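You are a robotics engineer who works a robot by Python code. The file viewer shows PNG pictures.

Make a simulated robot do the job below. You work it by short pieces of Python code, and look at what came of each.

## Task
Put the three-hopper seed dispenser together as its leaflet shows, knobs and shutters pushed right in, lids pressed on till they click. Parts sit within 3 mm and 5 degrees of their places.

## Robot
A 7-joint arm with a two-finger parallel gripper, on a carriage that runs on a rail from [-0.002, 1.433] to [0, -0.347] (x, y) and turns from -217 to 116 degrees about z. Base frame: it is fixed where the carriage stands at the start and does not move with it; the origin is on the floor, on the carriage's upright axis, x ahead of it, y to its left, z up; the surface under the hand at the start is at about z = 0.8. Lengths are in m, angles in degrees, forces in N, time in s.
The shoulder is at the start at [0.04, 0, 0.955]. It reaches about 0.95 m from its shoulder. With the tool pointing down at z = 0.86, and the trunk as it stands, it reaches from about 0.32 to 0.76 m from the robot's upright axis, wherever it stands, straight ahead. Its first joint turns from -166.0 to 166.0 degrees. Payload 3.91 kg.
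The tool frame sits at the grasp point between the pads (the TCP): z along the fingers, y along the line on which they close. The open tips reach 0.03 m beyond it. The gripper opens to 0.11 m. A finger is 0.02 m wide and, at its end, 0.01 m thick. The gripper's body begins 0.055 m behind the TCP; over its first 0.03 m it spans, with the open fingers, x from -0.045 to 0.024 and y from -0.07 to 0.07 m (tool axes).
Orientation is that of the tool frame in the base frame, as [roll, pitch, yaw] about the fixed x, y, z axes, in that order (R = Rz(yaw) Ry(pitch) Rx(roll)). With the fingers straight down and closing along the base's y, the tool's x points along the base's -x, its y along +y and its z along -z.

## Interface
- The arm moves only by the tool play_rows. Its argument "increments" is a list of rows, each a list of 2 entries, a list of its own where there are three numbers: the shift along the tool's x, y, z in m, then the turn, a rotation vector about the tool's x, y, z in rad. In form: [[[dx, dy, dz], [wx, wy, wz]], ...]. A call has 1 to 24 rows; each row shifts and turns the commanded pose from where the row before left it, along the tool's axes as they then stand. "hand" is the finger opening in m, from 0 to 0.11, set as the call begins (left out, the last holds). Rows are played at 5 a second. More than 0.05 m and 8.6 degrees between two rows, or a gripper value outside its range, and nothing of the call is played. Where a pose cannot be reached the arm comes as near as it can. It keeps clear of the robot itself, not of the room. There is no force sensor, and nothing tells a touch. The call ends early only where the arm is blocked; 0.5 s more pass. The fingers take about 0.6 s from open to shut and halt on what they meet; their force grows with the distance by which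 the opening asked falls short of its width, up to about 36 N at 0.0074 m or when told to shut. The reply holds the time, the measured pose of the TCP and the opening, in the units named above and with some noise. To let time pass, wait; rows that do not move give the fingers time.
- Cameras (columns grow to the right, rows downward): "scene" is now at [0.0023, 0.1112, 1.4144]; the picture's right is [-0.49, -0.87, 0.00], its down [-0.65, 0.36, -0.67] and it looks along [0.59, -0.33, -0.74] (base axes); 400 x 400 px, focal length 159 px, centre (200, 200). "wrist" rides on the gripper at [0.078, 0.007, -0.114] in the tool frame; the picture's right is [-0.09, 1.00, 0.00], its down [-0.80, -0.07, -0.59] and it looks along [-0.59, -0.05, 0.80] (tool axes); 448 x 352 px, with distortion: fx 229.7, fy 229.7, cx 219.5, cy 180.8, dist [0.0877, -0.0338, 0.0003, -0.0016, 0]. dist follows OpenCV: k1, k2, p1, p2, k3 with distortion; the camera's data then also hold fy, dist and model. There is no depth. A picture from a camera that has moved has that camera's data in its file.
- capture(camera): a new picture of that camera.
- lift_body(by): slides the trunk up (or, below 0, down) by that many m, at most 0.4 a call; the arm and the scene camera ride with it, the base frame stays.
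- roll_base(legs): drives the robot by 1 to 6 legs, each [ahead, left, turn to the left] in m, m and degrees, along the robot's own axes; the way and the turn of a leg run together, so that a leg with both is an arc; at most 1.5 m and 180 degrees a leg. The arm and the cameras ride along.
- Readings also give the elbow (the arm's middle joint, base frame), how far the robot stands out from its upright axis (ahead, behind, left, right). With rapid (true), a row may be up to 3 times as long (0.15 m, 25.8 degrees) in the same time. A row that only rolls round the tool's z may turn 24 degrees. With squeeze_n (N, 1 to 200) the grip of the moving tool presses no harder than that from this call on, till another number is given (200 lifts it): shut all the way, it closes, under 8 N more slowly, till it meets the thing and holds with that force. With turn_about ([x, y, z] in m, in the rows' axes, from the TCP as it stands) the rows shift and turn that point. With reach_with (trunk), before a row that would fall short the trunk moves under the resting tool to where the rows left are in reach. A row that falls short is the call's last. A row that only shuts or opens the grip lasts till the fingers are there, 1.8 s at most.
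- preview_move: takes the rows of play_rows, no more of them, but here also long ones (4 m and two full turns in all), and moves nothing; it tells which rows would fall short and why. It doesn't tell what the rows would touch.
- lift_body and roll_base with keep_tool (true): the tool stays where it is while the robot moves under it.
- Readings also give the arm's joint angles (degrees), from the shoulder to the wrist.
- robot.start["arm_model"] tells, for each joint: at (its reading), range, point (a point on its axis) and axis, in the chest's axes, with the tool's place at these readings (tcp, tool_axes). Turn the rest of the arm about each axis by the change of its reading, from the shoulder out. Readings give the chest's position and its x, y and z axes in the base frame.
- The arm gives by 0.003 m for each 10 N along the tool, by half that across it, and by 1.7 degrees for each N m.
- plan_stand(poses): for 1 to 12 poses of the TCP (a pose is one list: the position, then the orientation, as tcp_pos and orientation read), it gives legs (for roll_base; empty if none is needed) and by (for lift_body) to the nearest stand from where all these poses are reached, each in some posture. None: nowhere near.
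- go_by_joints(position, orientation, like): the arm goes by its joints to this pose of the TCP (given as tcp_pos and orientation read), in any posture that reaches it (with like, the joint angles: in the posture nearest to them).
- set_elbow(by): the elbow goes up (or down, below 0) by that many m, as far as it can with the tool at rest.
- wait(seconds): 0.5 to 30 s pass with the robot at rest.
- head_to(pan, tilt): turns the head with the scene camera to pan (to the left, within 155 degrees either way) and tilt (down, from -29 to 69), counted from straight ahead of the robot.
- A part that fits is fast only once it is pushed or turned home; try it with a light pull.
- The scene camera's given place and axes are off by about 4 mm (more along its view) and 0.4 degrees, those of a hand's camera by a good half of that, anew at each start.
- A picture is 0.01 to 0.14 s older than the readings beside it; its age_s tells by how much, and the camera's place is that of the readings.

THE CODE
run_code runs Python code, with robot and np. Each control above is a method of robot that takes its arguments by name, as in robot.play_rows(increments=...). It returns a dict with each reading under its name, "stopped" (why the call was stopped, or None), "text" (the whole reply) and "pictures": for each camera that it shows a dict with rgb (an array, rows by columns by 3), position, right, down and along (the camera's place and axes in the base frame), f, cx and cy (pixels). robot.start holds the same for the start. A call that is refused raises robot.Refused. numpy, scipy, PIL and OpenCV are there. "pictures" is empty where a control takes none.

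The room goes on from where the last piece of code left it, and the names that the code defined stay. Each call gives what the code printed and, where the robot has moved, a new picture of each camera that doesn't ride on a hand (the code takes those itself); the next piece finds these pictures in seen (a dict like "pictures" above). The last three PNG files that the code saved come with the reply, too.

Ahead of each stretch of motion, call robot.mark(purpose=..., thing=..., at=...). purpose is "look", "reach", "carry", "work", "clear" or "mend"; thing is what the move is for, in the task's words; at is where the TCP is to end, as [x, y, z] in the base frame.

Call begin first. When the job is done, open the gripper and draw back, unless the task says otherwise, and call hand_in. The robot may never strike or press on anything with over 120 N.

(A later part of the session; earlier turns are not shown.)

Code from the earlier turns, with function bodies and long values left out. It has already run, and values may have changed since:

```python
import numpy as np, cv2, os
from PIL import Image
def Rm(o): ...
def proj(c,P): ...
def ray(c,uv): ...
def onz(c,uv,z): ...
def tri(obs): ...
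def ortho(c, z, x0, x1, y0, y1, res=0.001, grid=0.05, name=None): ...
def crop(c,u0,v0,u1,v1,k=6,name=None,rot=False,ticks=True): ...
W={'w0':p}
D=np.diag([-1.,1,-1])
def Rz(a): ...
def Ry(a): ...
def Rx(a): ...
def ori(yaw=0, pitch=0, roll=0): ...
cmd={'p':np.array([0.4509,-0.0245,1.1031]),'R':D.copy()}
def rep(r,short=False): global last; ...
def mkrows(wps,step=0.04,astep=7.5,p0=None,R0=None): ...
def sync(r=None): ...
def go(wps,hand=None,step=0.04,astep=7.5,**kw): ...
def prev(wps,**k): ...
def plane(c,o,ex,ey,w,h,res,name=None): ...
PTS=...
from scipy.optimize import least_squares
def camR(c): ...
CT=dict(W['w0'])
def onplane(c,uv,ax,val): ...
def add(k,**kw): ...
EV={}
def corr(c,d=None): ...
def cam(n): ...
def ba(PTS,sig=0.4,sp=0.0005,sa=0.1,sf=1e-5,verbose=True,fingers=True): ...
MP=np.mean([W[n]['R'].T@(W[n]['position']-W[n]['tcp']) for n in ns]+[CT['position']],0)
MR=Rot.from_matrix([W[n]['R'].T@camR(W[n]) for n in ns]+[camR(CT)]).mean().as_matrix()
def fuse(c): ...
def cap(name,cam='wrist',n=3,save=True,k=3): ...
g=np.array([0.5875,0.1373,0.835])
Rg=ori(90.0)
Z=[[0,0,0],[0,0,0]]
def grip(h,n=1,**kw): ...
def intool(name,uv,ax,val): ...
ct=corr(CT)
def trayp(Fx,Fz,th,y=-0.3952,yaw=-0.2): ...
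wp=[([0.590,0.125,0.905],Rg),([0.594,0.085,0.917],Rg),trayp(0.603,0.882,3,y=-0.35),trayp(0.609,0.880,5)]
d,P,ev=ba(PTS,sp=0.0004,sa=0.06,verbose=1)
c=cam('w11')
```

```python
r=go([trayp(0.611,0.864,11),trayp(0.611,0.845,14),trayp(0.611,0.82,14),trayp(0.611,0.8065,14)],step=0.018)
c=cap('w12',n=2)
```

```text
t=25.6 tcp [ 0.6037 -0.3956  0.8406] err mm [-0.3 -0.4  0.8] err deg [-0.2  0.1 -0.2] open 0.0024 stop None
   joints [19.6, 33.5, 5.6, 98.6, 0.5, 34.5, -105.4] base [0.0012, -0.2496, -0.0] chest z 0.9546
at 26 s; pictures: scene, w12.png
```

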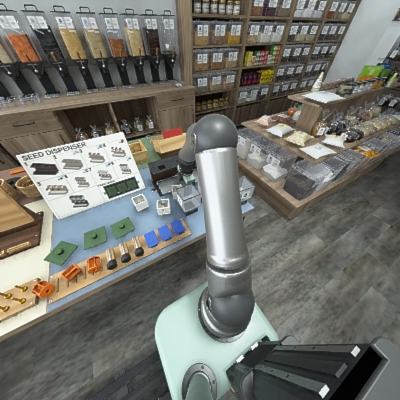

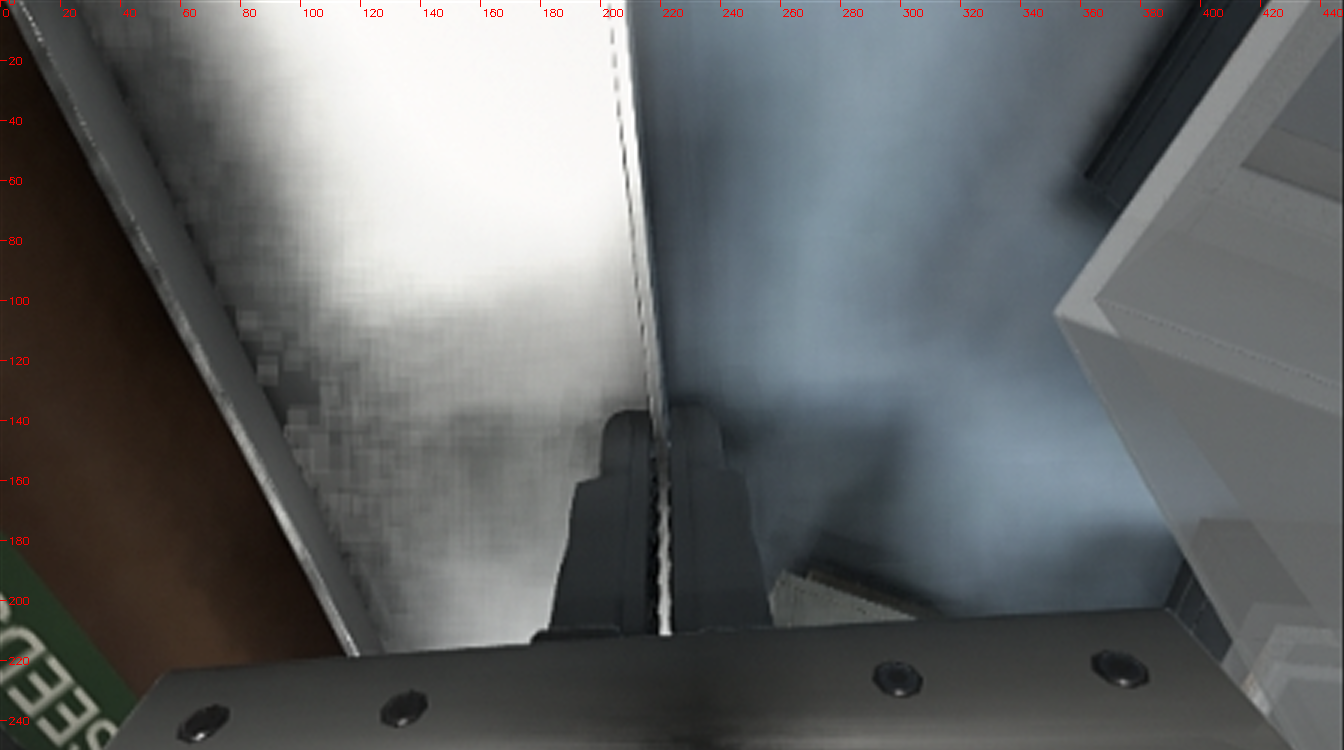

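```python
robot.mark(purpose='clear',thing='tray',at=[0.585,-0.3952,0.865])
grip(0.0062,2)
c=cap('w13',n=1)
p_,R_=cmd['p'],cmd['R']
r=go([(p_+R_@[0,0,-0.012],R_),([0.592,-0.3952,0.866],Ry(-8)@ori(89.8)),([0.584,-0.3952,0.864],ori(89.8))],hand=0.012)
c=cap('w14',n=2)
```

```text
t=26.3 tcp [ 0.6042 -0.3953  0.8418] err mm [ 0.2 -0.1  2. ] err deg [-0.4 -0.2 -0.3] open 0.0074 stop None
t=27.6 tcp [ 0.5837 -0.3953  0.8633] err mm [-0.3 -0.1 -0.7] err deg [-0.1  0.2 -0.2] open 0.0123 stop None
   joints [17.2, 34.6, 3.6, 90.7, -2.7, 54.8, -102.4] base [0.0012, -0.2496, -0.0] chest z 0.9545
at 28 s; pictures: scene, w13.png, w14.png
```

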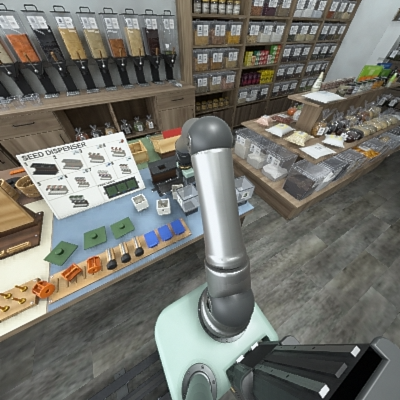

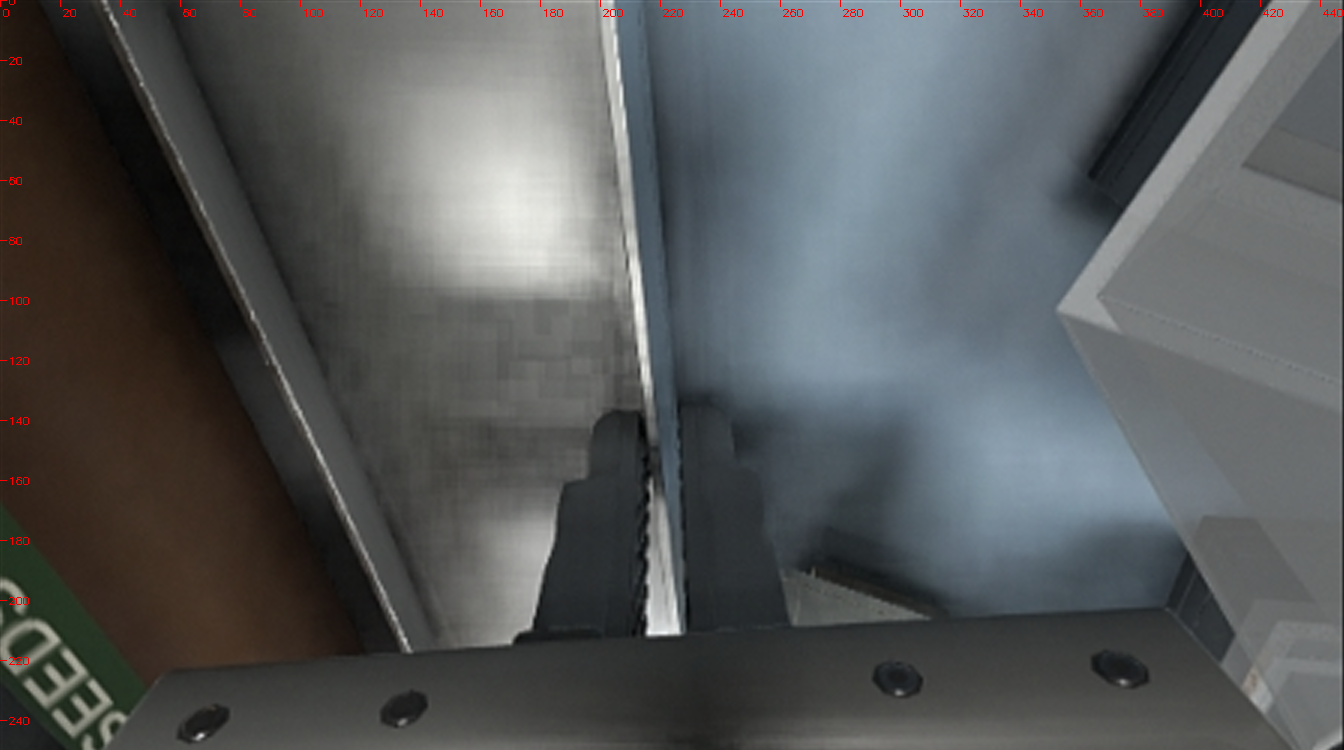

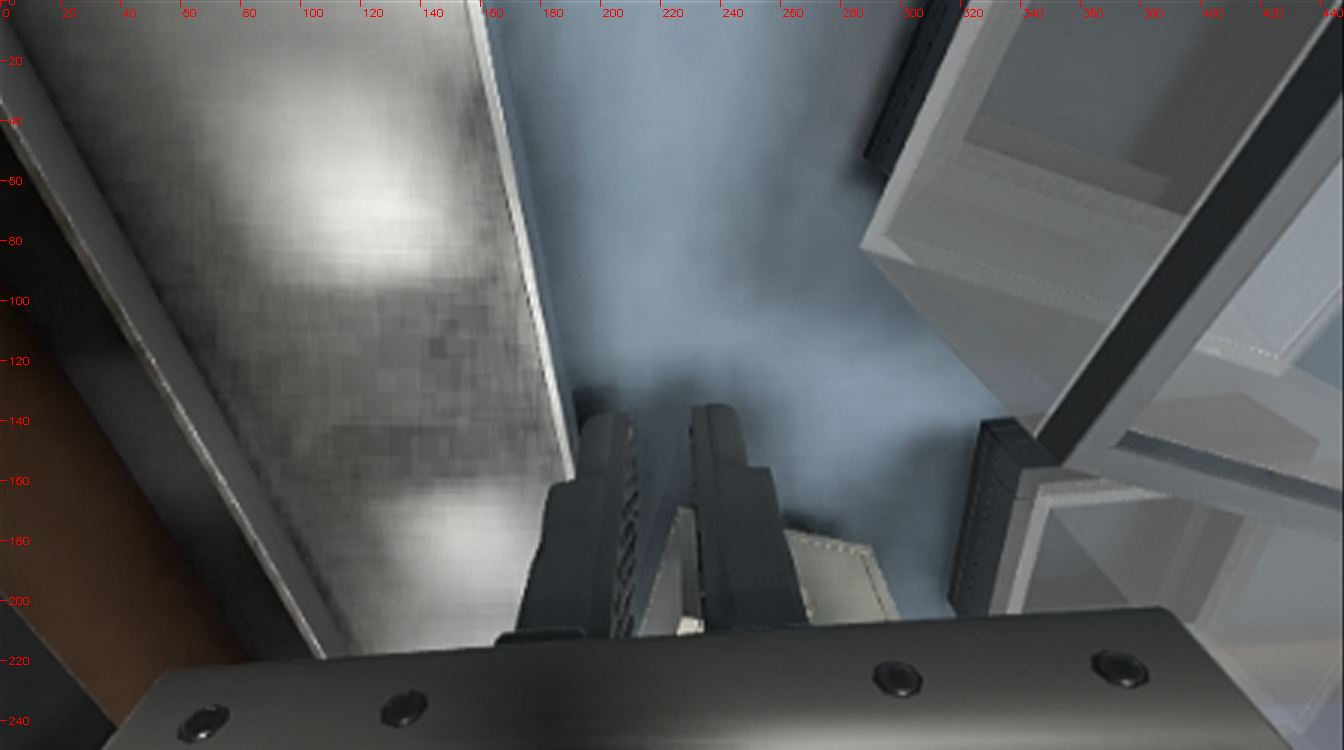

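```python
def ridge(im,v,u0,u1,sign=1):
    g_=cv2.GaussianBlur(im.astype(np.float32).mean(2),(0,0),0.8)[v,u0:u1]*sign
    i=int(np.argmax(g_[1:-1]))+1; den=g_[i-1]-2*g_[i]+g_[i+1]
    return u0+i+(0.5*(g_[i-1]-g_[i+1])/den if den else 0)
def edge(im,v,u0,u1,sign=1):
    g_=cv2.GaussianBlur(im.astype(np.float32).mean(2),(0,0),0.8)[v,u0-1:u1+1]
    g_=(g_[2:]-g_[:-2])*sign
    i=int(np.argmax(g_[1:-1]))+1; den=g_[i-1]-2*g_[i]+g_[i+1]
    return u0+i+(0.5*(g_[i-1]-g_[i+1])/den if den else 0)
for n,fr,bk in (('w14',[(5,159),(80,174),(150,189)],[(38,2),(120,51),(215,106)]),('w13',[(5,203),(80,210),(130,215)],[(5,37),(120,89),(213,134)])):
    im=W[n]['rgb']
    f_=[(edge(im,v,u-3,u+8,-1),v) for v,u in fr]; b_=[(edge(im,v,max(1,u-6),u+5,1),v) for v,u in bk]
    print(n,np.round(f_,1).tolist(),np.round(b_,1).tolist())
    for z in (0.820,0.824): print(z,onz(cam(n),f_,z)[:,:2].round(4).tolist(),onz(cam(n),b_,z)[:,:2].round(4).tolist())
print(onz(cam('w14'),[(3,104),(83,222)],0.807))
```

```text
w14 [[161.0, 5.0], [175.8, 80.0], [189.8, 150.0]] [[1.7, 38.0], [49.6, 120.0], [103.4, 215.0]]
0.82 [[0.6081, -0.4751], [0.6085, -0.4381], [0.6088, -0.3873]] [[0.7015, -0.4678], [0.7012, -0.4194], [0.7019, -0.3258]]
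0.824 [[0.6073, -0.4751], [0.6077, -0.439], [0.608, -0.3894]] [[0.6984, -0.468], [0.6981, -0.4207], [0.6987, -0.3295]]
w13 [[205.2, 5.0], [212.2, 80.0], [217.4, 130.0]] [[35.8, 5.0], [90.0, 120.0], [132.9, 213.0]]
0.82 [[0.6103, -0.4731], [0.6109, -0.4411], [0.6111, -0.4115]] [[0.7051, -0.4808], [0.7048, -0.4168], [0.7045, -0.3244]]
0.824 [[0.609, -0.4731], [0.6097, -0.442], [0.6099, -0.4133]] [[0.701, -0.4805], [0.7007, -0.4184], [0.7004, -0.3289]]
[[ 0.73707014 -0.42905637  0.807     ]
 [ 0.7362658  -0.30625918  0.807     ]]
at 28 s; pictures: none, as the robot has not moved
```

```python
im=W['w1']['rgb']
# undistort then homography from the base's four corners in the top view
c1=W['w1']; K=np.array([[c1['f'],0,c1['cx']],[0,c1['fy'],c1['cy']],[0,0,1]])
src=np.array([(240-296/7,215-822/7),(240-1366/7,215-718/7),(240-1402/7,215-1178/7),(240-335/7,215-1305/7)])-1/7
un=cv2.undistortPoints(src.reshape(-1,1,2),K,c1['dist']).reshape(-1,2)
dst=np.array([(100,60),(1420,60),(1420,660),(100,660)],float)
H=cv2.getPerspectiveTransform(dst.astype(np.float32),un.astype(np.float32))
U,V=np.meshgrid(np.arange(1520),np.arange(720)); q=np.stack([U,V,np.ones_like(U)],-1)@H.T; q=q/q[...,2:]
uv=cv2.projectPoints(q.reshape(-1,3),np.zeros(3),np.zeros(3),K,c1['dist'])[0].reshape(720,1520,2).astype(np.float32)
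o=cv2.remap(im,uv[...,0],uv[...,1],cv2.INTER_LANCZOS4); o=(255*(o/255.)**0.6).astype(np.uint8)
Image.fromarray(o).save('a.png')
def redness(im): 
    f=im.astype(np.float32); return np.repeat((f[...,0]-f[...,2])[...,None],3,2)
obs={}
for n,l,sg in (('w14',[(110,7),(150,35),(200,68)],-1),('w13',[(10,18),(100,67),(200,115)],-1),('w4',[(10,341),(65,328),(85,325)],1)):
    im=redness(W[n]['rgb']); pts=[(edge(im,v,max(1,u-8),u+8,sg),v) for v,u in l]; obs[n]=pts
    print(n,np.round(pts,1).tolist(),[onz(cam(n),pts,z)[:,0].round(4) for z in (0.806,0.808,0.81)])
g_=(255*(W['w14']['rgb']/255.)**0.5).astype(np.uint8); crop(g_,0,60,150,260,5,'b.png');
```

```text
w14 [[12.0, 110.0], [38.5, 150.0], [71.0, 200.0]] [array([0.7345, 0.7345, 0.735 ]), array([0.7327, 0.7327, 0.7332]), array([0.7309, 0.7309, 0.7313])]
w13 [[17.0, 10.0], [62.7, 100.0], [113.0, 200.0]] [array([0.7351, 0.7352, 0.7359]), array([0.7329, 0.733 , 0.7337]), array([0.7306, 0.7307, 0.7314])]
w4 [[340.4, 10.0], [328.5, 65.0], [324.2, 85.0]] [array([0.7338, 0.7336, 0.7337]), array([0.733 , 0.7328, 0.7329]), array([0.7322, 0.732 , 0.7321])]
at 28 s; pictures: a.png, b.png
```

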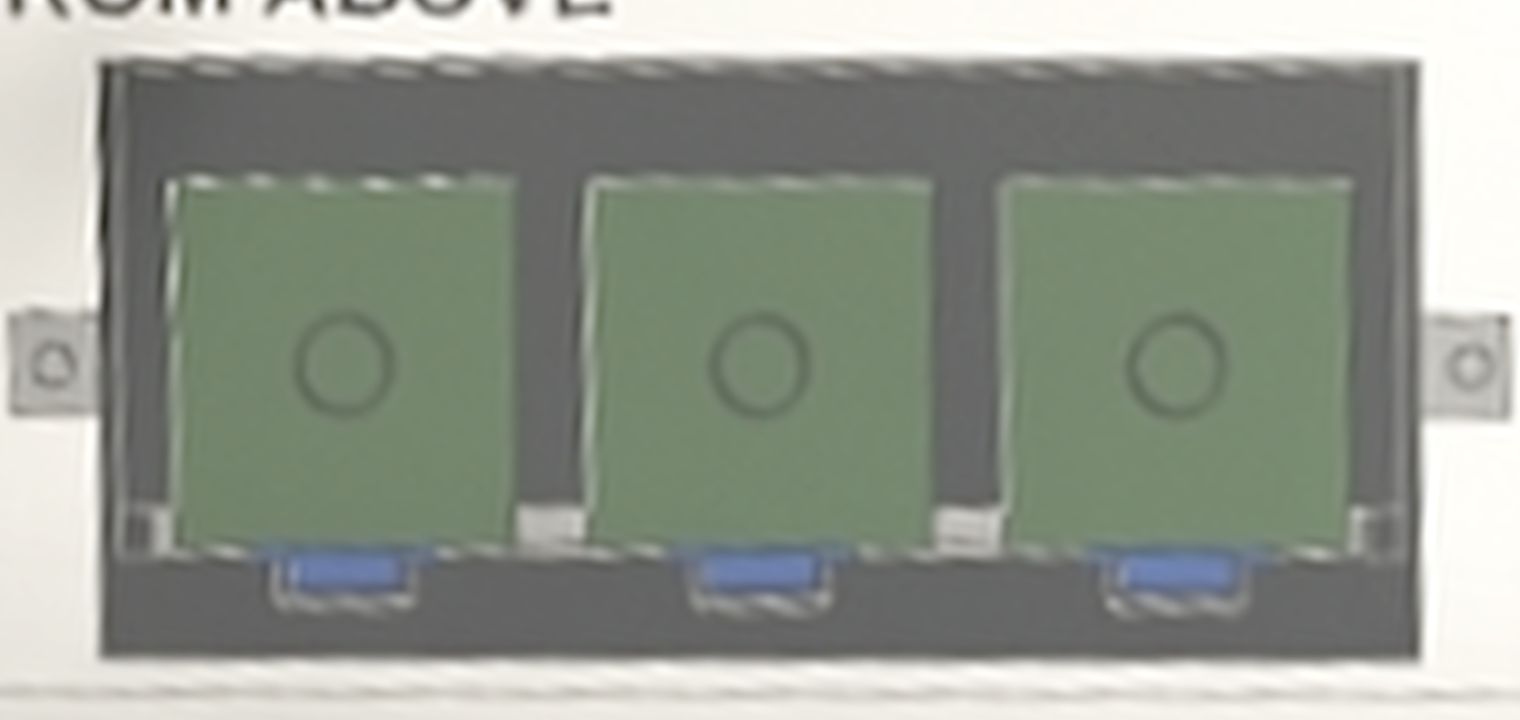

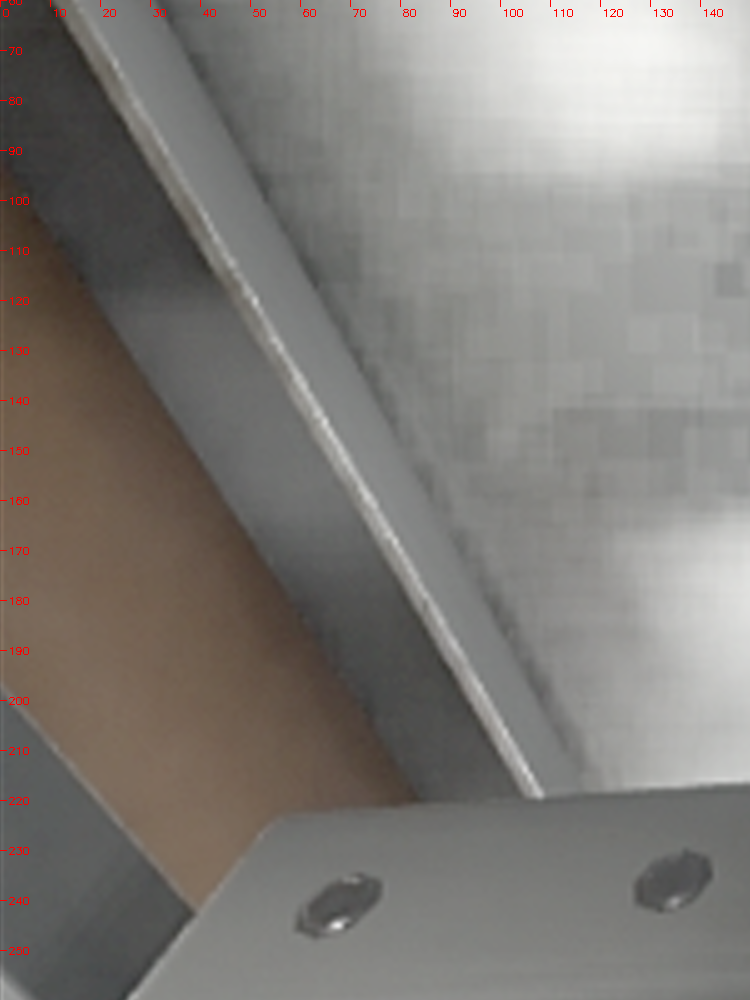

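```python
robot.mark(purpose='work',thing='tray',at=[0.585,-0.3972,0.8425])
r=go([([0.5845,-0.3972,0.8425],None)],step=0.02)
grip(0.045,1); grip(0.09,2)
c=cap('w15',n=2)
```

```text
t=28.5 tcp [ 0.5851 -0.398   0.8427] err mm [ 0.6 -0.8  0.2] err deg [ 0.   0.1 -0.2] open 0.0123 stop None
   joints [17.5, 36.4, 3.6, 91.3, -2.9, 52.3, -102.5] base [0.0012, -0.2496, -0.0] chest z 0.9546
t=29.0 tcp [ 0.5853 -0.3981  0.8425] err mm [ 0.8 -0.9  0. ] err deg [ 0.   0.1 -0.2] open 0.0454 stop None
t=29.8 tcp [ 0.5853 -0.398   0.8426] err mm [ 0.8 -0.8  0.1] err deg [ 0.   0.1 -0.2] open 0.0903 stop None
at 30 s; pictures: scene, w15.png
```

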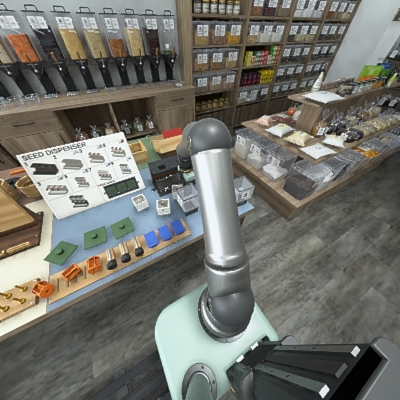

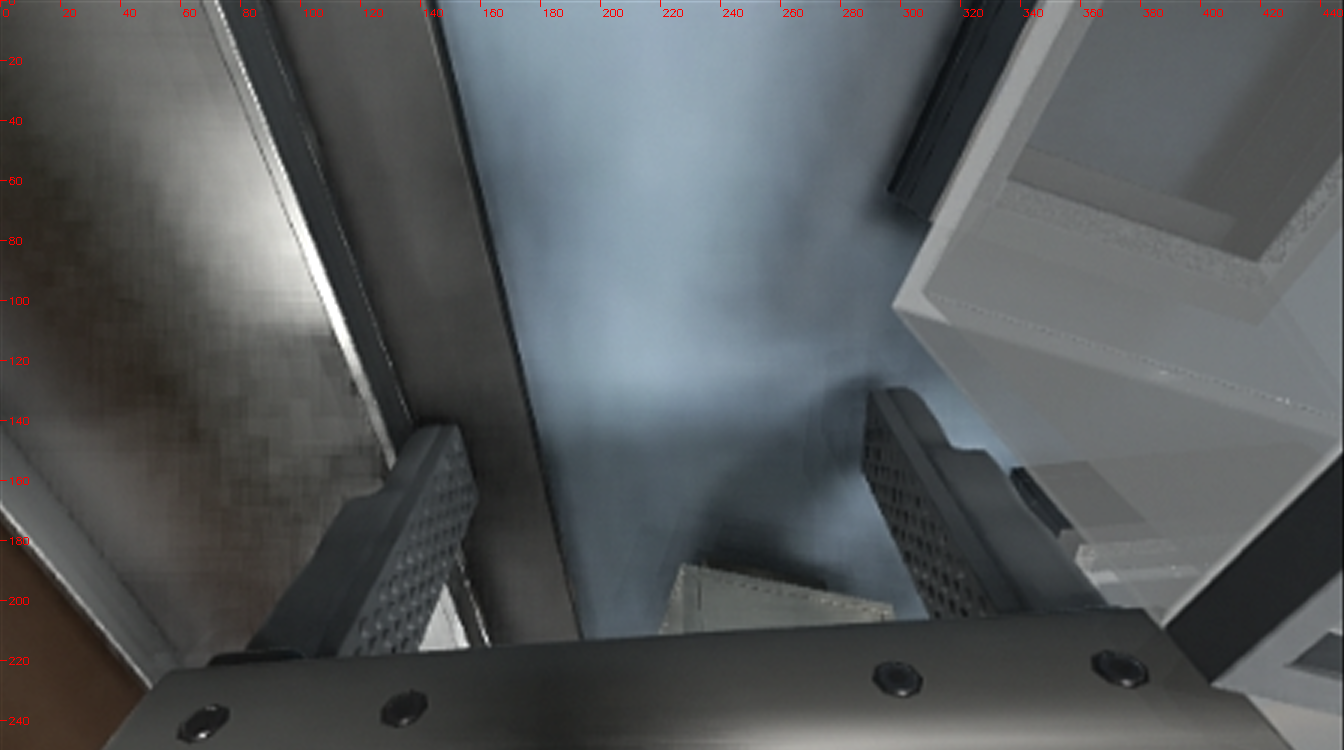

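```python
im=W['w15']['rgb']; c=cam('w15')
f_=[(edge(im,v,u-4,u+5,-1),v) for v,u in [(3,74),(60,97),(110,116),(150,130),(212,156)]]
print(np.round(f_,1).tolist(),onz(c,f_,0.824).round(4))
f_=[(edge(im,v,u-4,u+5,-1),v) for v,u in [(3,142),(60,157),(110,169),(200,190)]]
print(np.round(f_,1).tolist(),onz(c,f_,0.808).round(4))
print(onz(c,[(0,169),(50,229)],0.824))
```

```text
[[74.1, 3.0], [96.2, 60.0], [115.7, 110.0], [131.1, 150.0], [155.0, 212.0]] [[ 0.6428 -0.4814  0.824 ]
 [ 0.6429 -0.4589  0.824 ]
 [ 0.643  -0.4334  0.824 ]
 [ 0.643  -0.4071  0.824 ]
 [ 0.6426 -0.3504  0.824 ]]
[[142.7, 3.0], [156.7, 60.0], [168.3, 110.0], [189.6, 200.0]] [[ 0.6166 -0.4793  0.808 ]
 [ 0.6166 -0.4543  0.808 ]
 [ 0.6169 -0.4255  0.808 ]
 [ 0.6171 -0.3465  0.808 ]]
[[ 0.7328977  -0.40058536  0.824     ]
 [ 0.73195409 -0.34075999  0.824     ]]
at 30 s; pictures: none, as the robot has not moved
```

```python
Cc=np.mean([P[k] for k in('C_nm','C_np','C_fp','C_fm')],0); print(Cc)
robot.mark(purpose='clear',thing='tray',at=[0.582,-0.397,0.91])
r=go([([0.582,-0.397,0.91],None)],hand=0.07)
robot.mark(purpose='reach',thing='housing',at=[0.565,-0.333,0.88])
r=go([([Cc[0],Cc[1],0.925],ori(70.8))])
c=cap('w16',n=3)
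```

```text
[ 0.5652723  -0.33262621  0.8679143 ]
t=30.8 tcp [ 0.5809 -0.3972  0.9101] err mm [-1.1 -0.2  0.1] err deg [-0.1  0.1 -0.2] open 0.0703 stop None
   joints [17.8, 31.2, 4.2, 88.5, -2.7, 60.4, -102.6] base [0.0012, -0.2496, -0.0] chest z 0.9545
t=31.9 tcp [ 0.5655 -0.3325  0.9237] err mm [ 0.2  0.1 -1.3] err deg [-0.3 -0.1 -0.1] open 0.0703 stop None
   joints [9.6, 26.1, 1.4, 94.5, -1.0, 59.3, -78.7] base [0.0012, -0.2497, -0.0] chest z 0.9545
at 32 s; pictures: scene, w16.png
```

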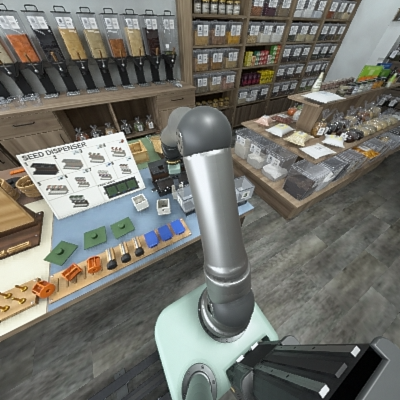

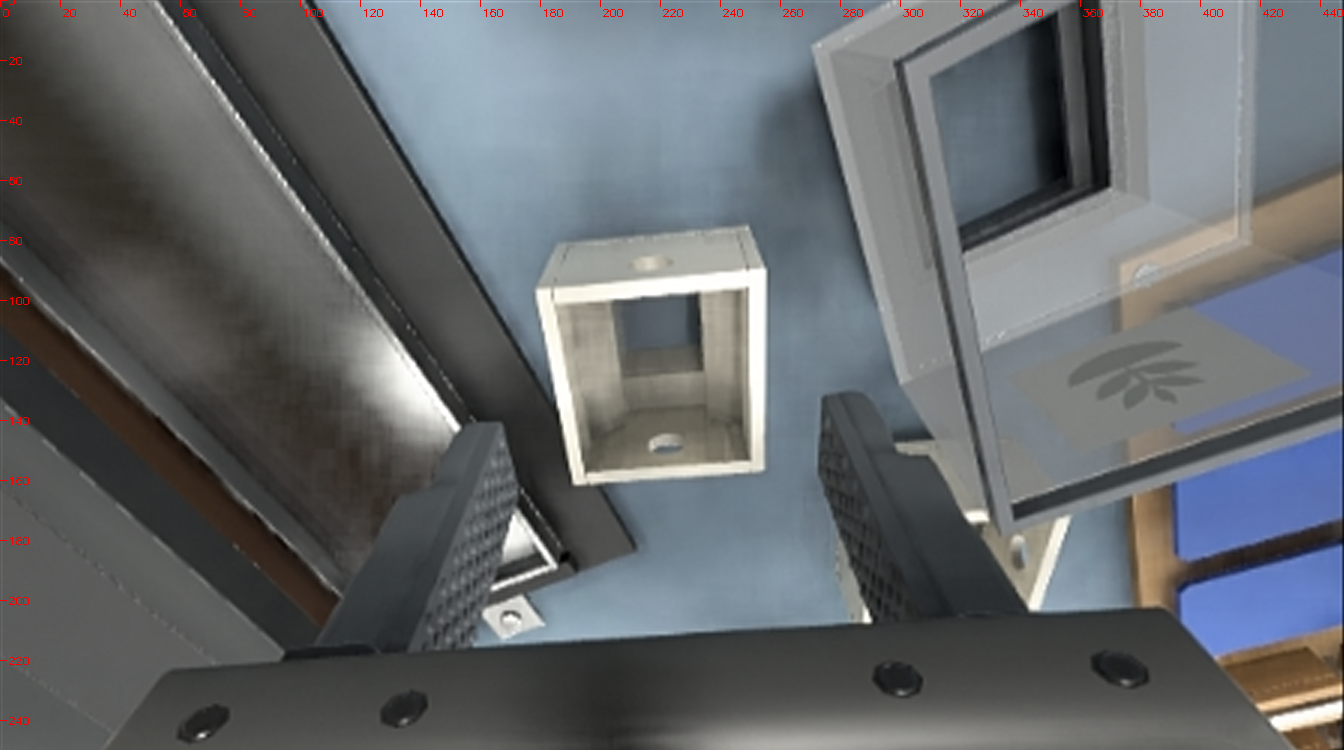

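```python
from scipy.ndimage import map_coordinates, gaussian_filter
def gray(c,s=0.6,gam=1.0):
    return gaussian_filter((c['rgb'].astype(float).mean(2)/255)**gam*255,s)
def seg(a,b,n=12,m=0.12):
    t=np.linspace(m,1-m,n)[:,None]; a=np.array(a,float); b=np.array(b,float)
    return a+(b-a)*t, np.tile((b-a)/np.linalg.norm(b-a),(n,1))
def circ(cen,e1,e2,r,a0=0,a1=360,n=24):
    t=np.radians(np.linspace(a0,a1,n,endpoint=False))[:,None]; e1=np.array(e1,float); e2=np.array(e2,float)
    return np.array(cen)+r*(np.cos(t)*e1+np.sin(t)*e2), -np.sin(t)*e1+np.cos(t)*e2
def efit(model,x0,views,sd=None,rng=(3,2,1.5),thr=4,name=None,k=6,color=False,mask=None):
    """model(x,viewindex)-> list of (pts,tangents,polarity). polarity +1: brighter on the left-normal side; 0 any"""
    x=np.array(x0,float); x0=x.copy(); sd=np.full(len(x),1e3) if sd is None else np.array(sd,float)
    G=[[gaussian_filter(c['rgb'][...,j].astype(float),0.6) for j in range(3)] if color else [gray(c)] for c in views]
    def pts(x,i):
        L=model(x,i); return np.concatenate([l[0] for l in L]),np.concatenate([l[1] for l in L]),np.concatenate([np.full(len(l[0]),l[2] if len(l)>2 else 0) for l in L])
    for R_ in rng:
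        obs=[]
        for i,c in enumerate(views):
            Pp,T,pol=pts(x,i); uv=proj(c,Pp); t=proj(c,Pp+T*1e-4)-uv; t/=np.linalg.norm(t,axis=1,keepdims=True)+1e-12
            nn=np.stack([t[:,1],-t[:,0]],1); s_=np.arange(-R_-0.5,R_+0.51,0.25)
            q=uv[:,None]+s_[None,:,None]*nn[:,None]
            pr=[np.mean([map_coordinates(g_,[q[...,1]+o*t[:,1:2],q[...,0]+o*t[:,0:1]],order=1,mode='nearest') for o in(-1,0,1)],0) for g_ in G[i]]
            gr=[p_[:,4:]-p_[:,:-4] for p_ in pr]; ss=s_[2:-2]
            gr=np.sqrt(sum(a*a for a in gr)/3) if color else np.where(pol[:,None]==0,np.abs(gr[0]),gr[0]*pol[:,None])
            j=gr.argmax(1); ar=np.arange(len(j)); ok=(gr[ar,j]>thr)&(j>0)&(j<len(ss)-1)&(uv[:,0]>2)&(uv[:,0]<c['rgb'].shape[1]-3)&(uv[:,1]>2)&(uv[:,1]<c['rgb'].shape[0]-3)
            if mask is not None: ok&=mask(uv,i)
            wgt=np.clip(gr-0.7*gr[ar,j][:,None],0,None)*(np.abs(ss[None]-ss[j][:,None])<1.3); off=(wgt*ss).sum(1)/(wgt.sum(1)+1e-9)
            obs.append((ok,uv+off[:,None]*nn,nn))
        def f(x):
            res=[(x-x0)/sd]
            for i,c in enumerate(views):
                ok,q,nn=obs[i]; res.append((((proj(c,pts(x,i)[0])-q)*nn).sum(1)/0.5)[ok])
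            return np.concatenate(res)
        so=least_squares(f,x,loss='cauchy',x_scale=np.minimum(sd,1.0)); x=so.x
    r_=so.fun[len(x):]*0.5
    print('fit',np.round(x,4).tolist(),'n',len(r_),'med px',np.median(np.abs(r_)).round(2))
    if name:
        ims=[]
        for i,c in enumerate(views):
            uv=proj(c,pts(x,i)[0]); ok=obs[i][0]; uu=uv[ok] if ok.any() else uv
            u0,v0=np.floor(uu.min(0)-12).astype(int); u1,v1=np.ceil(uu.max(0)+12).astype(int)
            kk=int(max(2,min(k,1400/len(views)/(u1-u0),1000/(v1-v0))))
            o=crop(c,u0,v0,u1,v1,kk)
            for a,b in zip(uv,ok):
                if abs(a[0])<2000: cv2.circle(o,(int(round((a[0]-u0)*kk)),int(round((a[1]-v0)*kk))),1,(255,0,0) if b else (0,0,255),-1)
            ims.append(o)
        h=max(o.shape[0] for o in ims); Image.fromarray(np.concatenate([np.pad(o,((0,h-o.shape[0]),(0,4),(0,0))) for o in ims],1)).save(name)
    return x
def rect(cx,cy,z,yaw,a,b,pol=0,sides=(0,1,2,3),n=12,m=0.12):
    R=Rz(yaw); q=[np.array([cx,cy,z])+R@[sx*a/2,sy*b/2,0] for sx,sy in((-1,-1),(1,-1),(1,1),(-1,1))]
    return [(*seg(q[i],q[(i+1)%4],n,m),pol) for i in sides]
# seen from above, going anticlockwise, pol +1 = brighter inside
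vs=['w16','w5','w4']
def m(x,i): return rect(x[0],x[1],x[2],x[3],x[4],x[5],1)+rect(x[0],x[1],x[2],x[3],x[6],x[7],-1)
xC=efit(m,[0.5653,-0.3326,0.868,70.8,0.056,0.056,0.048,0.048],[cam(n) for n in vs],name='a.png')
xC1=efit(m,xC,[cam('w16')],sd=[1,1,1e-5,99,1,1,1,1])
crop(W['w16'],170,68,266,170,12,'b.png');
```

```text
fit [0.5656, -0.3334, 0.8665, 70.6044, 0.0563, 0.0563, 0.0478, 0.0478] n 277 med px 0.19
fit [0.5658, -0.3334, 0.8665, 70.5019, 0.0559, 0.056, 0.048, 0.0479] n 96 med px 0.12
at 32 s; pictures: a.png, b.png
```

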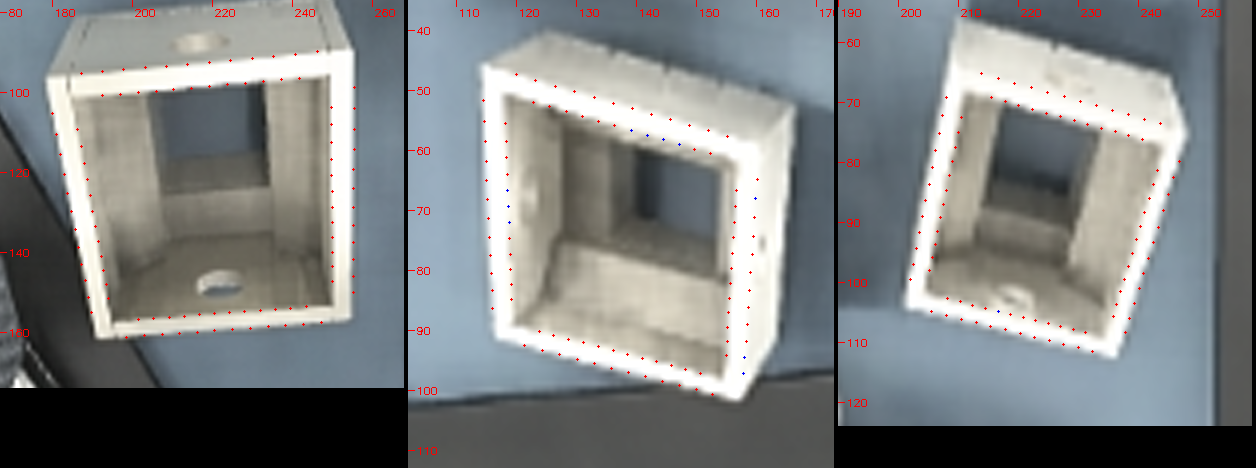

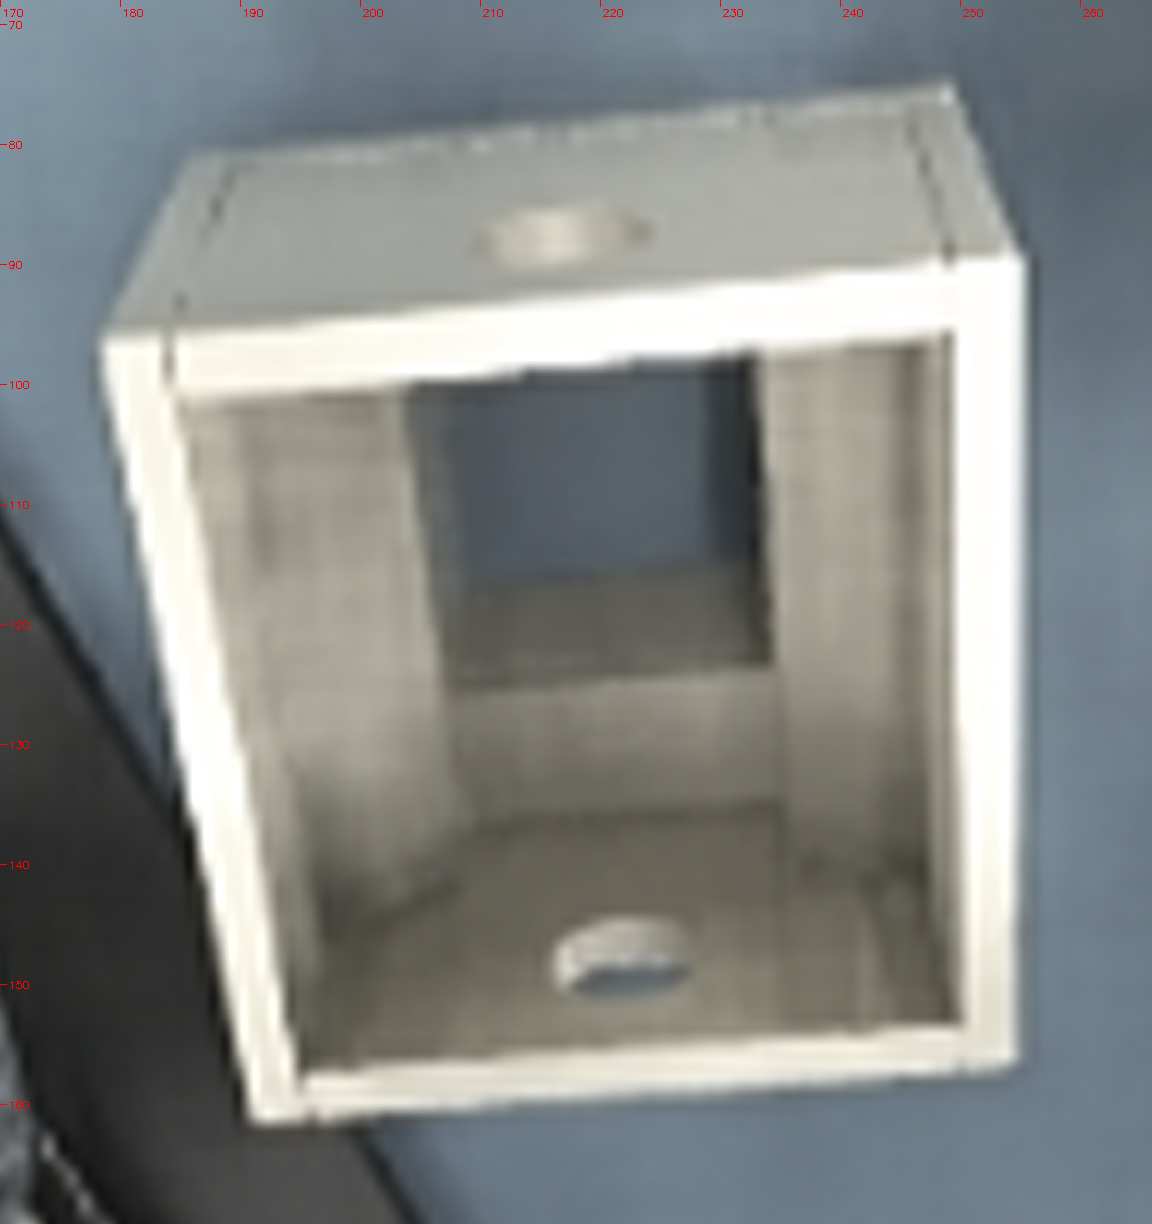

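```python
Rh=Rz(xC[3]); oc=np.array([xC1[0],xC1[1],xC[2]])
def local(c,uv,ax,val,o=oc,R=Rh):
    cc=dict(c); cc['position']=R.T@(c['position']-o)
    for k in('right','down','along'): cc[k]=R.T@c[k]
    return onplane(cc,uv,ax,val)
print('near outer',local(cam('w16'),[(209.6,88.5),(224.2,87.2),(217,84.8),(217,90.3),(186,81),(249.2,75)],0,-0.028).round(4))
print('far inner',local(cam('w16'),[(216,148.3),(228,147),(222,144.3),(222,151.3),(222,135.6),(209.5,136.5),(197,144.5)],0,0.024).round(4))
crop(W['w11'],245,135,330,215,14,'a.png')
def m(x,i):
    L=[(*circ(oc+Rh@[-0.028,x[0],x[1]],Rh[:,1],[0,0,1],x[2]),0)]
    if i==0: L+=[(*circ(oc+Rh@[0.024,x[3],x[4]],Rh[:,1],[0,0,1],x[5]),0)]
    return L
efit(m,[0,-0.02,0.0058,0,-0.02,0.0058],[cam('w16')],rng=(2,1.2),thr=2,name='b.png',k=14)
print(local(cam('w11'),[(279.8,163.5),(294,166.5),(285,160.5),(289,169.3),(255.5,142),(311,156)],0,-0.028).round(4))
```

```text
near outer [[-0.028  -0.0054 -0.013 ]
 [-0.028   0.0059 -0.0129]
 [-0.028   0.0002 -0.0216]
 [-0.028   0.0004 -0.0064]
 [-0.028  -0.0273 -0.0428]
 [-0.028   0.0278 -0.0428]]
far inner [[ 0.024  -0.0056 -0.0135]
 [ 0.024   0.0054 -0.0142]
 [ 0.024  -0.0001 -0.0204]
 [ 0.024  -0.0002 -0.0071]
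 [ 0.024  -0.0001 -0.0388]
 [ 0.024  -0.0127 -0.039 ]
 [ 0.024  -0.024  -0.0238]]
fit [0.0007, -0.0152, 0.005, 0.0006, -0.0177, 0.006] n 24 med px 0.25
[[-0.028  -0.0069 -0.0104]
 [-0.028   0.0059 -0.0115]
 [-0.028  -0.0012 -0.018 ]
 [-0.028   0.0004 -0.0047]
 [-0.028  -0.0275 -0.0389]
 [-0.028   0.0279 -0.0398]]
at 32 s; pictures: a.png, b.png
```

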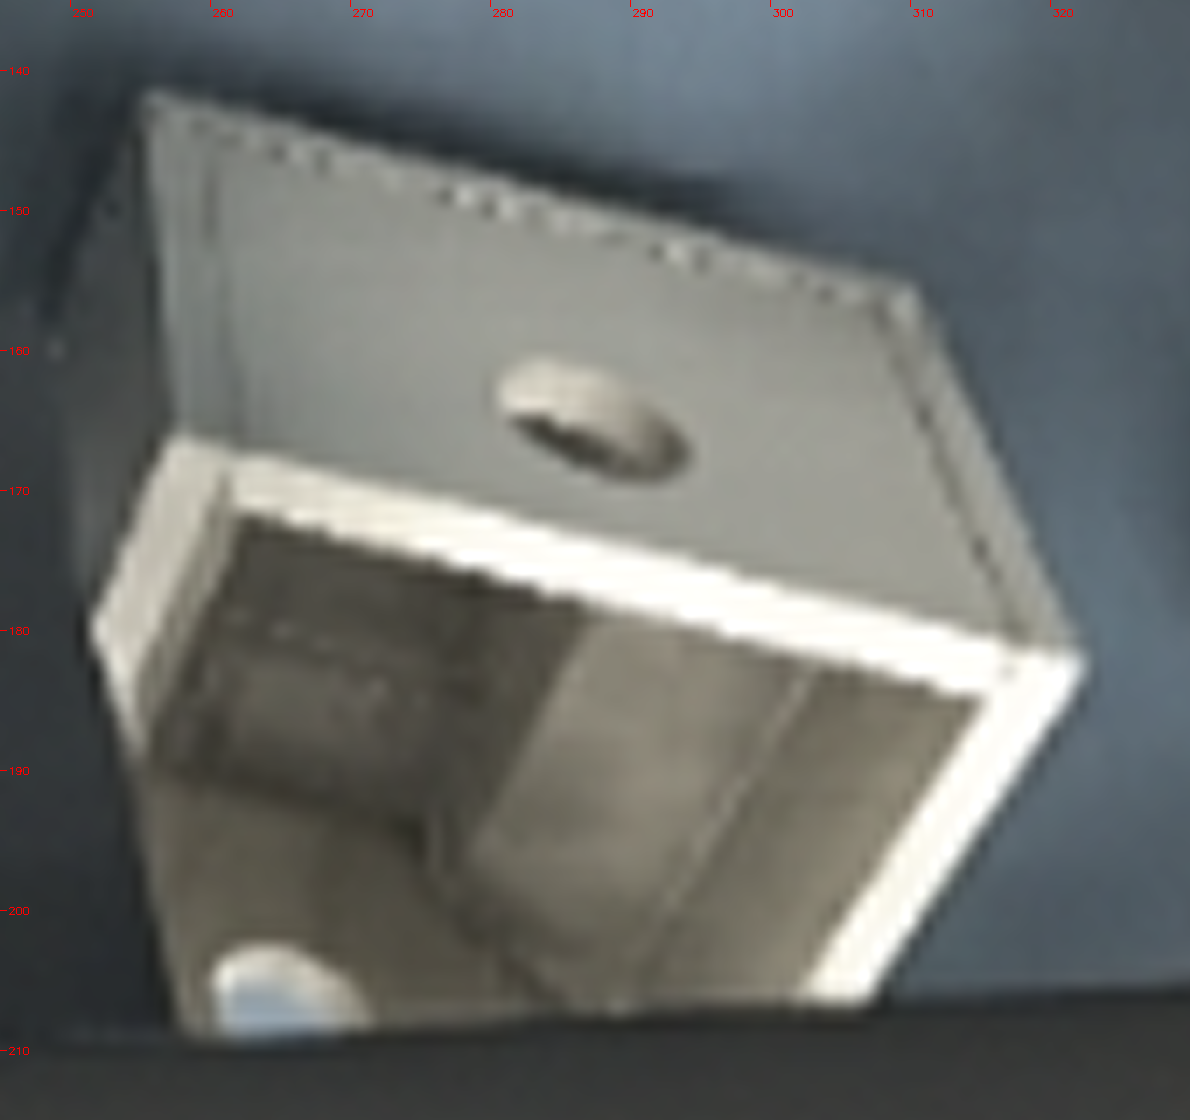

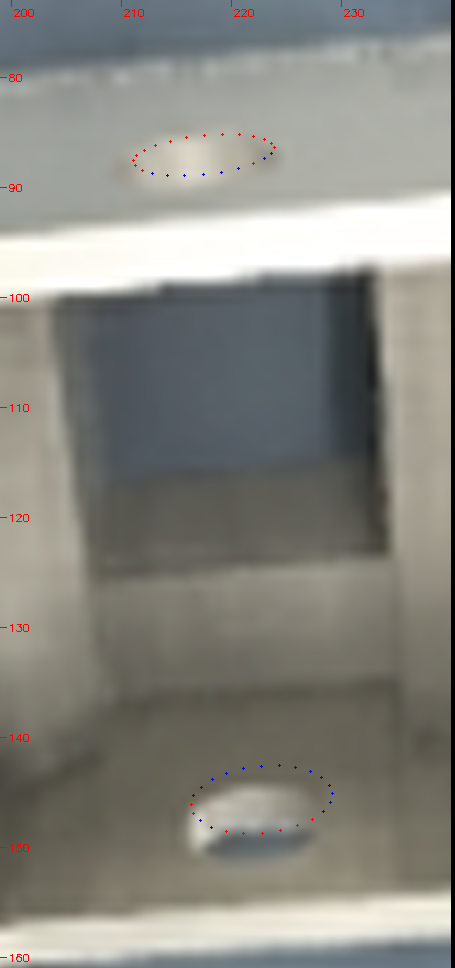

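```python
g=np.array([0.5657,-0.3334,0.880]); Rg=ori(70.6)
r=go([(g,Rg)],step=0.025)
c=cap('w17',n=1,save=False)
grip(0.0)
robot.mark(purpose='carry',thing='housing',at=[0.686,-0.517,0.987])
wp=[(g+[0.003,0,0.075],Rg),([0.585,-0.35,1.03],ori(50)),([0.69,-0.464,1.045],ori(0))]
prev(wp+[([0.686,-0.517,1.02],None),([0.686,-0.517,0.985],None)],step=0.05)
r=go(wp,astep=8.3)
c=cap('w18',n=3)
```

```text
t=32.7 tcp [ 0.5647 -0.3349  0.8808] err mm [-1.  -1.5  0.8] err deg [-0.1 -0.1 -0.2] open 0.0703 stop None
   joints [9.9, 29.4, 1.4, 96.9, -1.1, 53.7, -78.5] base [0.0012, -0.2496, -0.0] chest z 0.9546
t=33.6 tcp [ 0.5645 -0.3353  0.8806] err mm [-1.2 -1.9  0.6] err deg [-0.2 -0.  -0.2] open 0.055 stop None
15 would fall short: row 14 (row 14: the arm is stretched; short by 0.029 m and 0.0 degrees; another posture of the arm reaches the last pose; with reach_with the robot looks for a place from which the rows are in reach)
t=36.8 tcp [ 0.6894 -0.4622  1.0437] err mm [-0.6  1.8 -1.3] err deg [-0.2  0.1  0. ] open 0.055 stop None
   joints [16.5, 60.6, -11.6, 13.0, 10.3, 106.7, -19.3] base [0.0012, -0.2496, -0.0] chest z 0.9551
at 37 s; pictures: scene, w18.png
```

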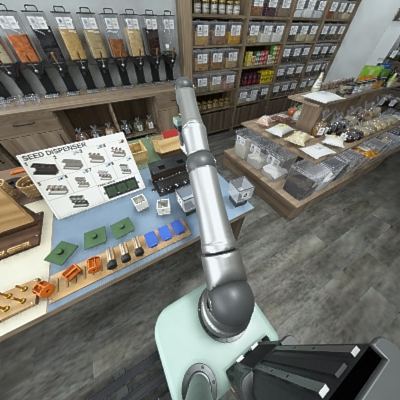

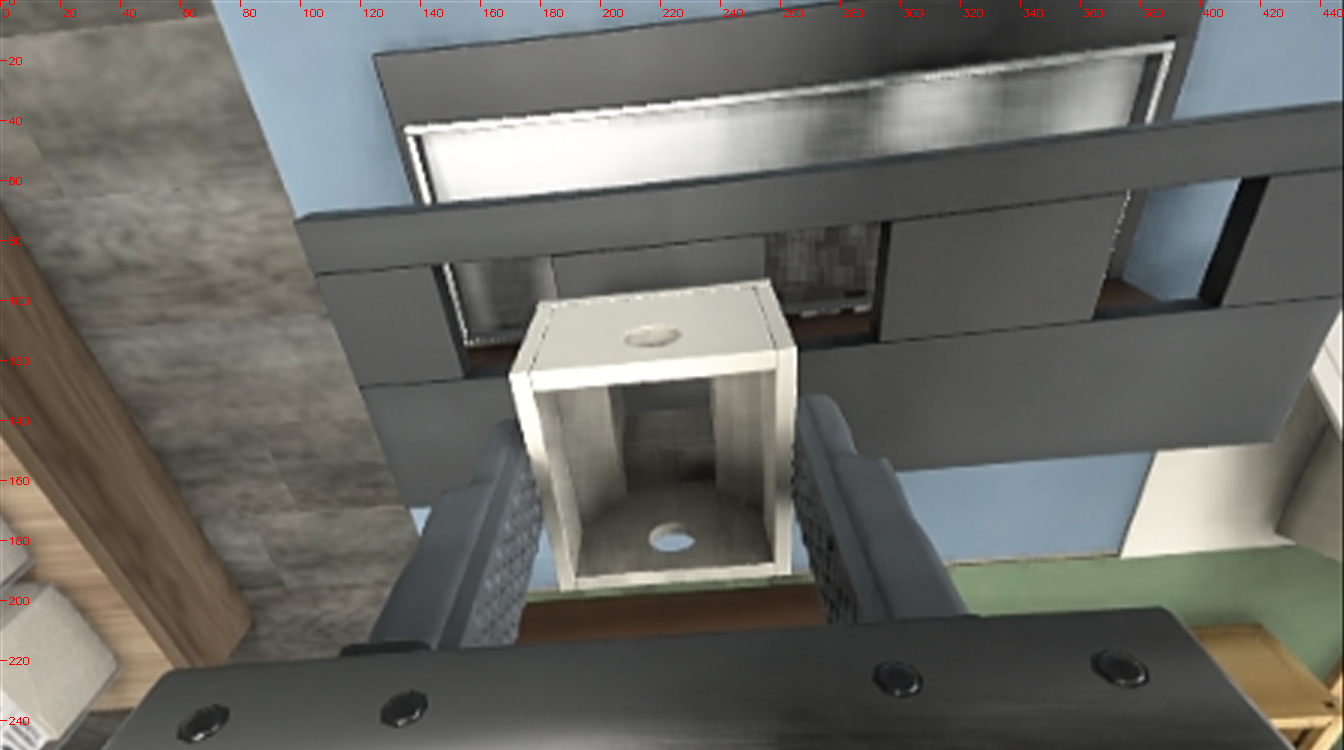

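```python
def holes(x,which):
    L=[]
    for j,sides in which.items():
        cxy=np.array([x[0],x[1],0])+Rz(x[3])@[0,(1-j)*x[4],0]
        L+=rect(cxy[0],cxy[1],x[2],x[3],x[5],x[5],-1,sides)
    return L
def sl(x,a,b,pol=0,n=16,z=0):
    o=np.array([x[0],x[1],x[2]+z]); R=Rz(x[3]); return (*seg(o+R@[*a,0],o+R@[*b,0],n,0.02),pol)
# sides: 0 = -y, 1 = +x, 2 = +y, 3 = -x
def m(x,i):
    h=x[5]/2; p_=x[4]
    if i==0: return holes(x,{0:(1,2,3),1:(2,),2:(0,)})+[sl(x,(-h,-p_+h),(-h+0.015,-p_+h),0,5),sl(x,(-h,-h),(-h+0.012,-h),0,5),sl(x,(h,0.0),(h,h),0,6),sl(x,(h,-p_-h),(h,-p_-h+0.012),0,5)]
    if i==1: return holes(x,{0:(0,1,2,3)})
    if i==2: return holes(x,{0:(0,1,2,3),2:(0,1,2)})
    if i==3: return holes(x,{1:(0,1,2,3)})
vs=['w18','w4','w5','w11']
xs=efit(m,[0.686,-0.412,0.932,-0.2,0.1045,0.038],[cam(n) for n in vs],rng=(4,2.5,1.5),thr=2,name='a.png')
xs1=efit(m,xs,[cam('w18')],sd=[1,1,1e-5,99,1,1],rng=(3,1.5),thr=2)
xs2=efit(m,[*xs[:4],0.105,xs[5]],[cam('w18')],sd=[1,1,1,99,1e-6,1],rng=(3,1.5),thr=2,name='b.png')
# housing in the hand: camera posed as if the tool were at origin, fingers down
def toolcam(n):
    c=dict(W[n]); c['position']=D@MP; c['right'],c['down'],c['along']=(D@MR).T; return corr(c)
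def mh(x,i): return rect(x[0],x[1],x[2],x[3],0.056,0.056,1,(1,3))+rect(x[0],x[1],x[2],x[3],0.056,0.056,1,(0,2),m=0.05)+rect(x[0],x[1],x[2],x[3],0.048,0.048,-1)
xh=efit(mh,[0.001,0.0,-0.0135,0],[toolcam('w18')],name='c.png',rng=(4,2,1.5))
print(W['w18']['tf'])
```

```text
fit [0.6852, -0.4105, 0.9341, 0.145, 0.1036, 0.0372] n 237 med px 0.17
fit [0.6851, -0.4109, 0.9341, 0.1118, 0.103, 0.0375] n 75 med px 0.12
fit [0.6865, -0.4101, 0.9297, 0.1102, 0.105, 0.0383] n 76 med px 0.12
fit [0.0015, 0.0001, -0.0131, 0.2675] n 87 med px 0.11
[ 0.69035357 -0.4623491   1.0441326 ]
at 37 s; pictures: a.png, b.png, c.png
```

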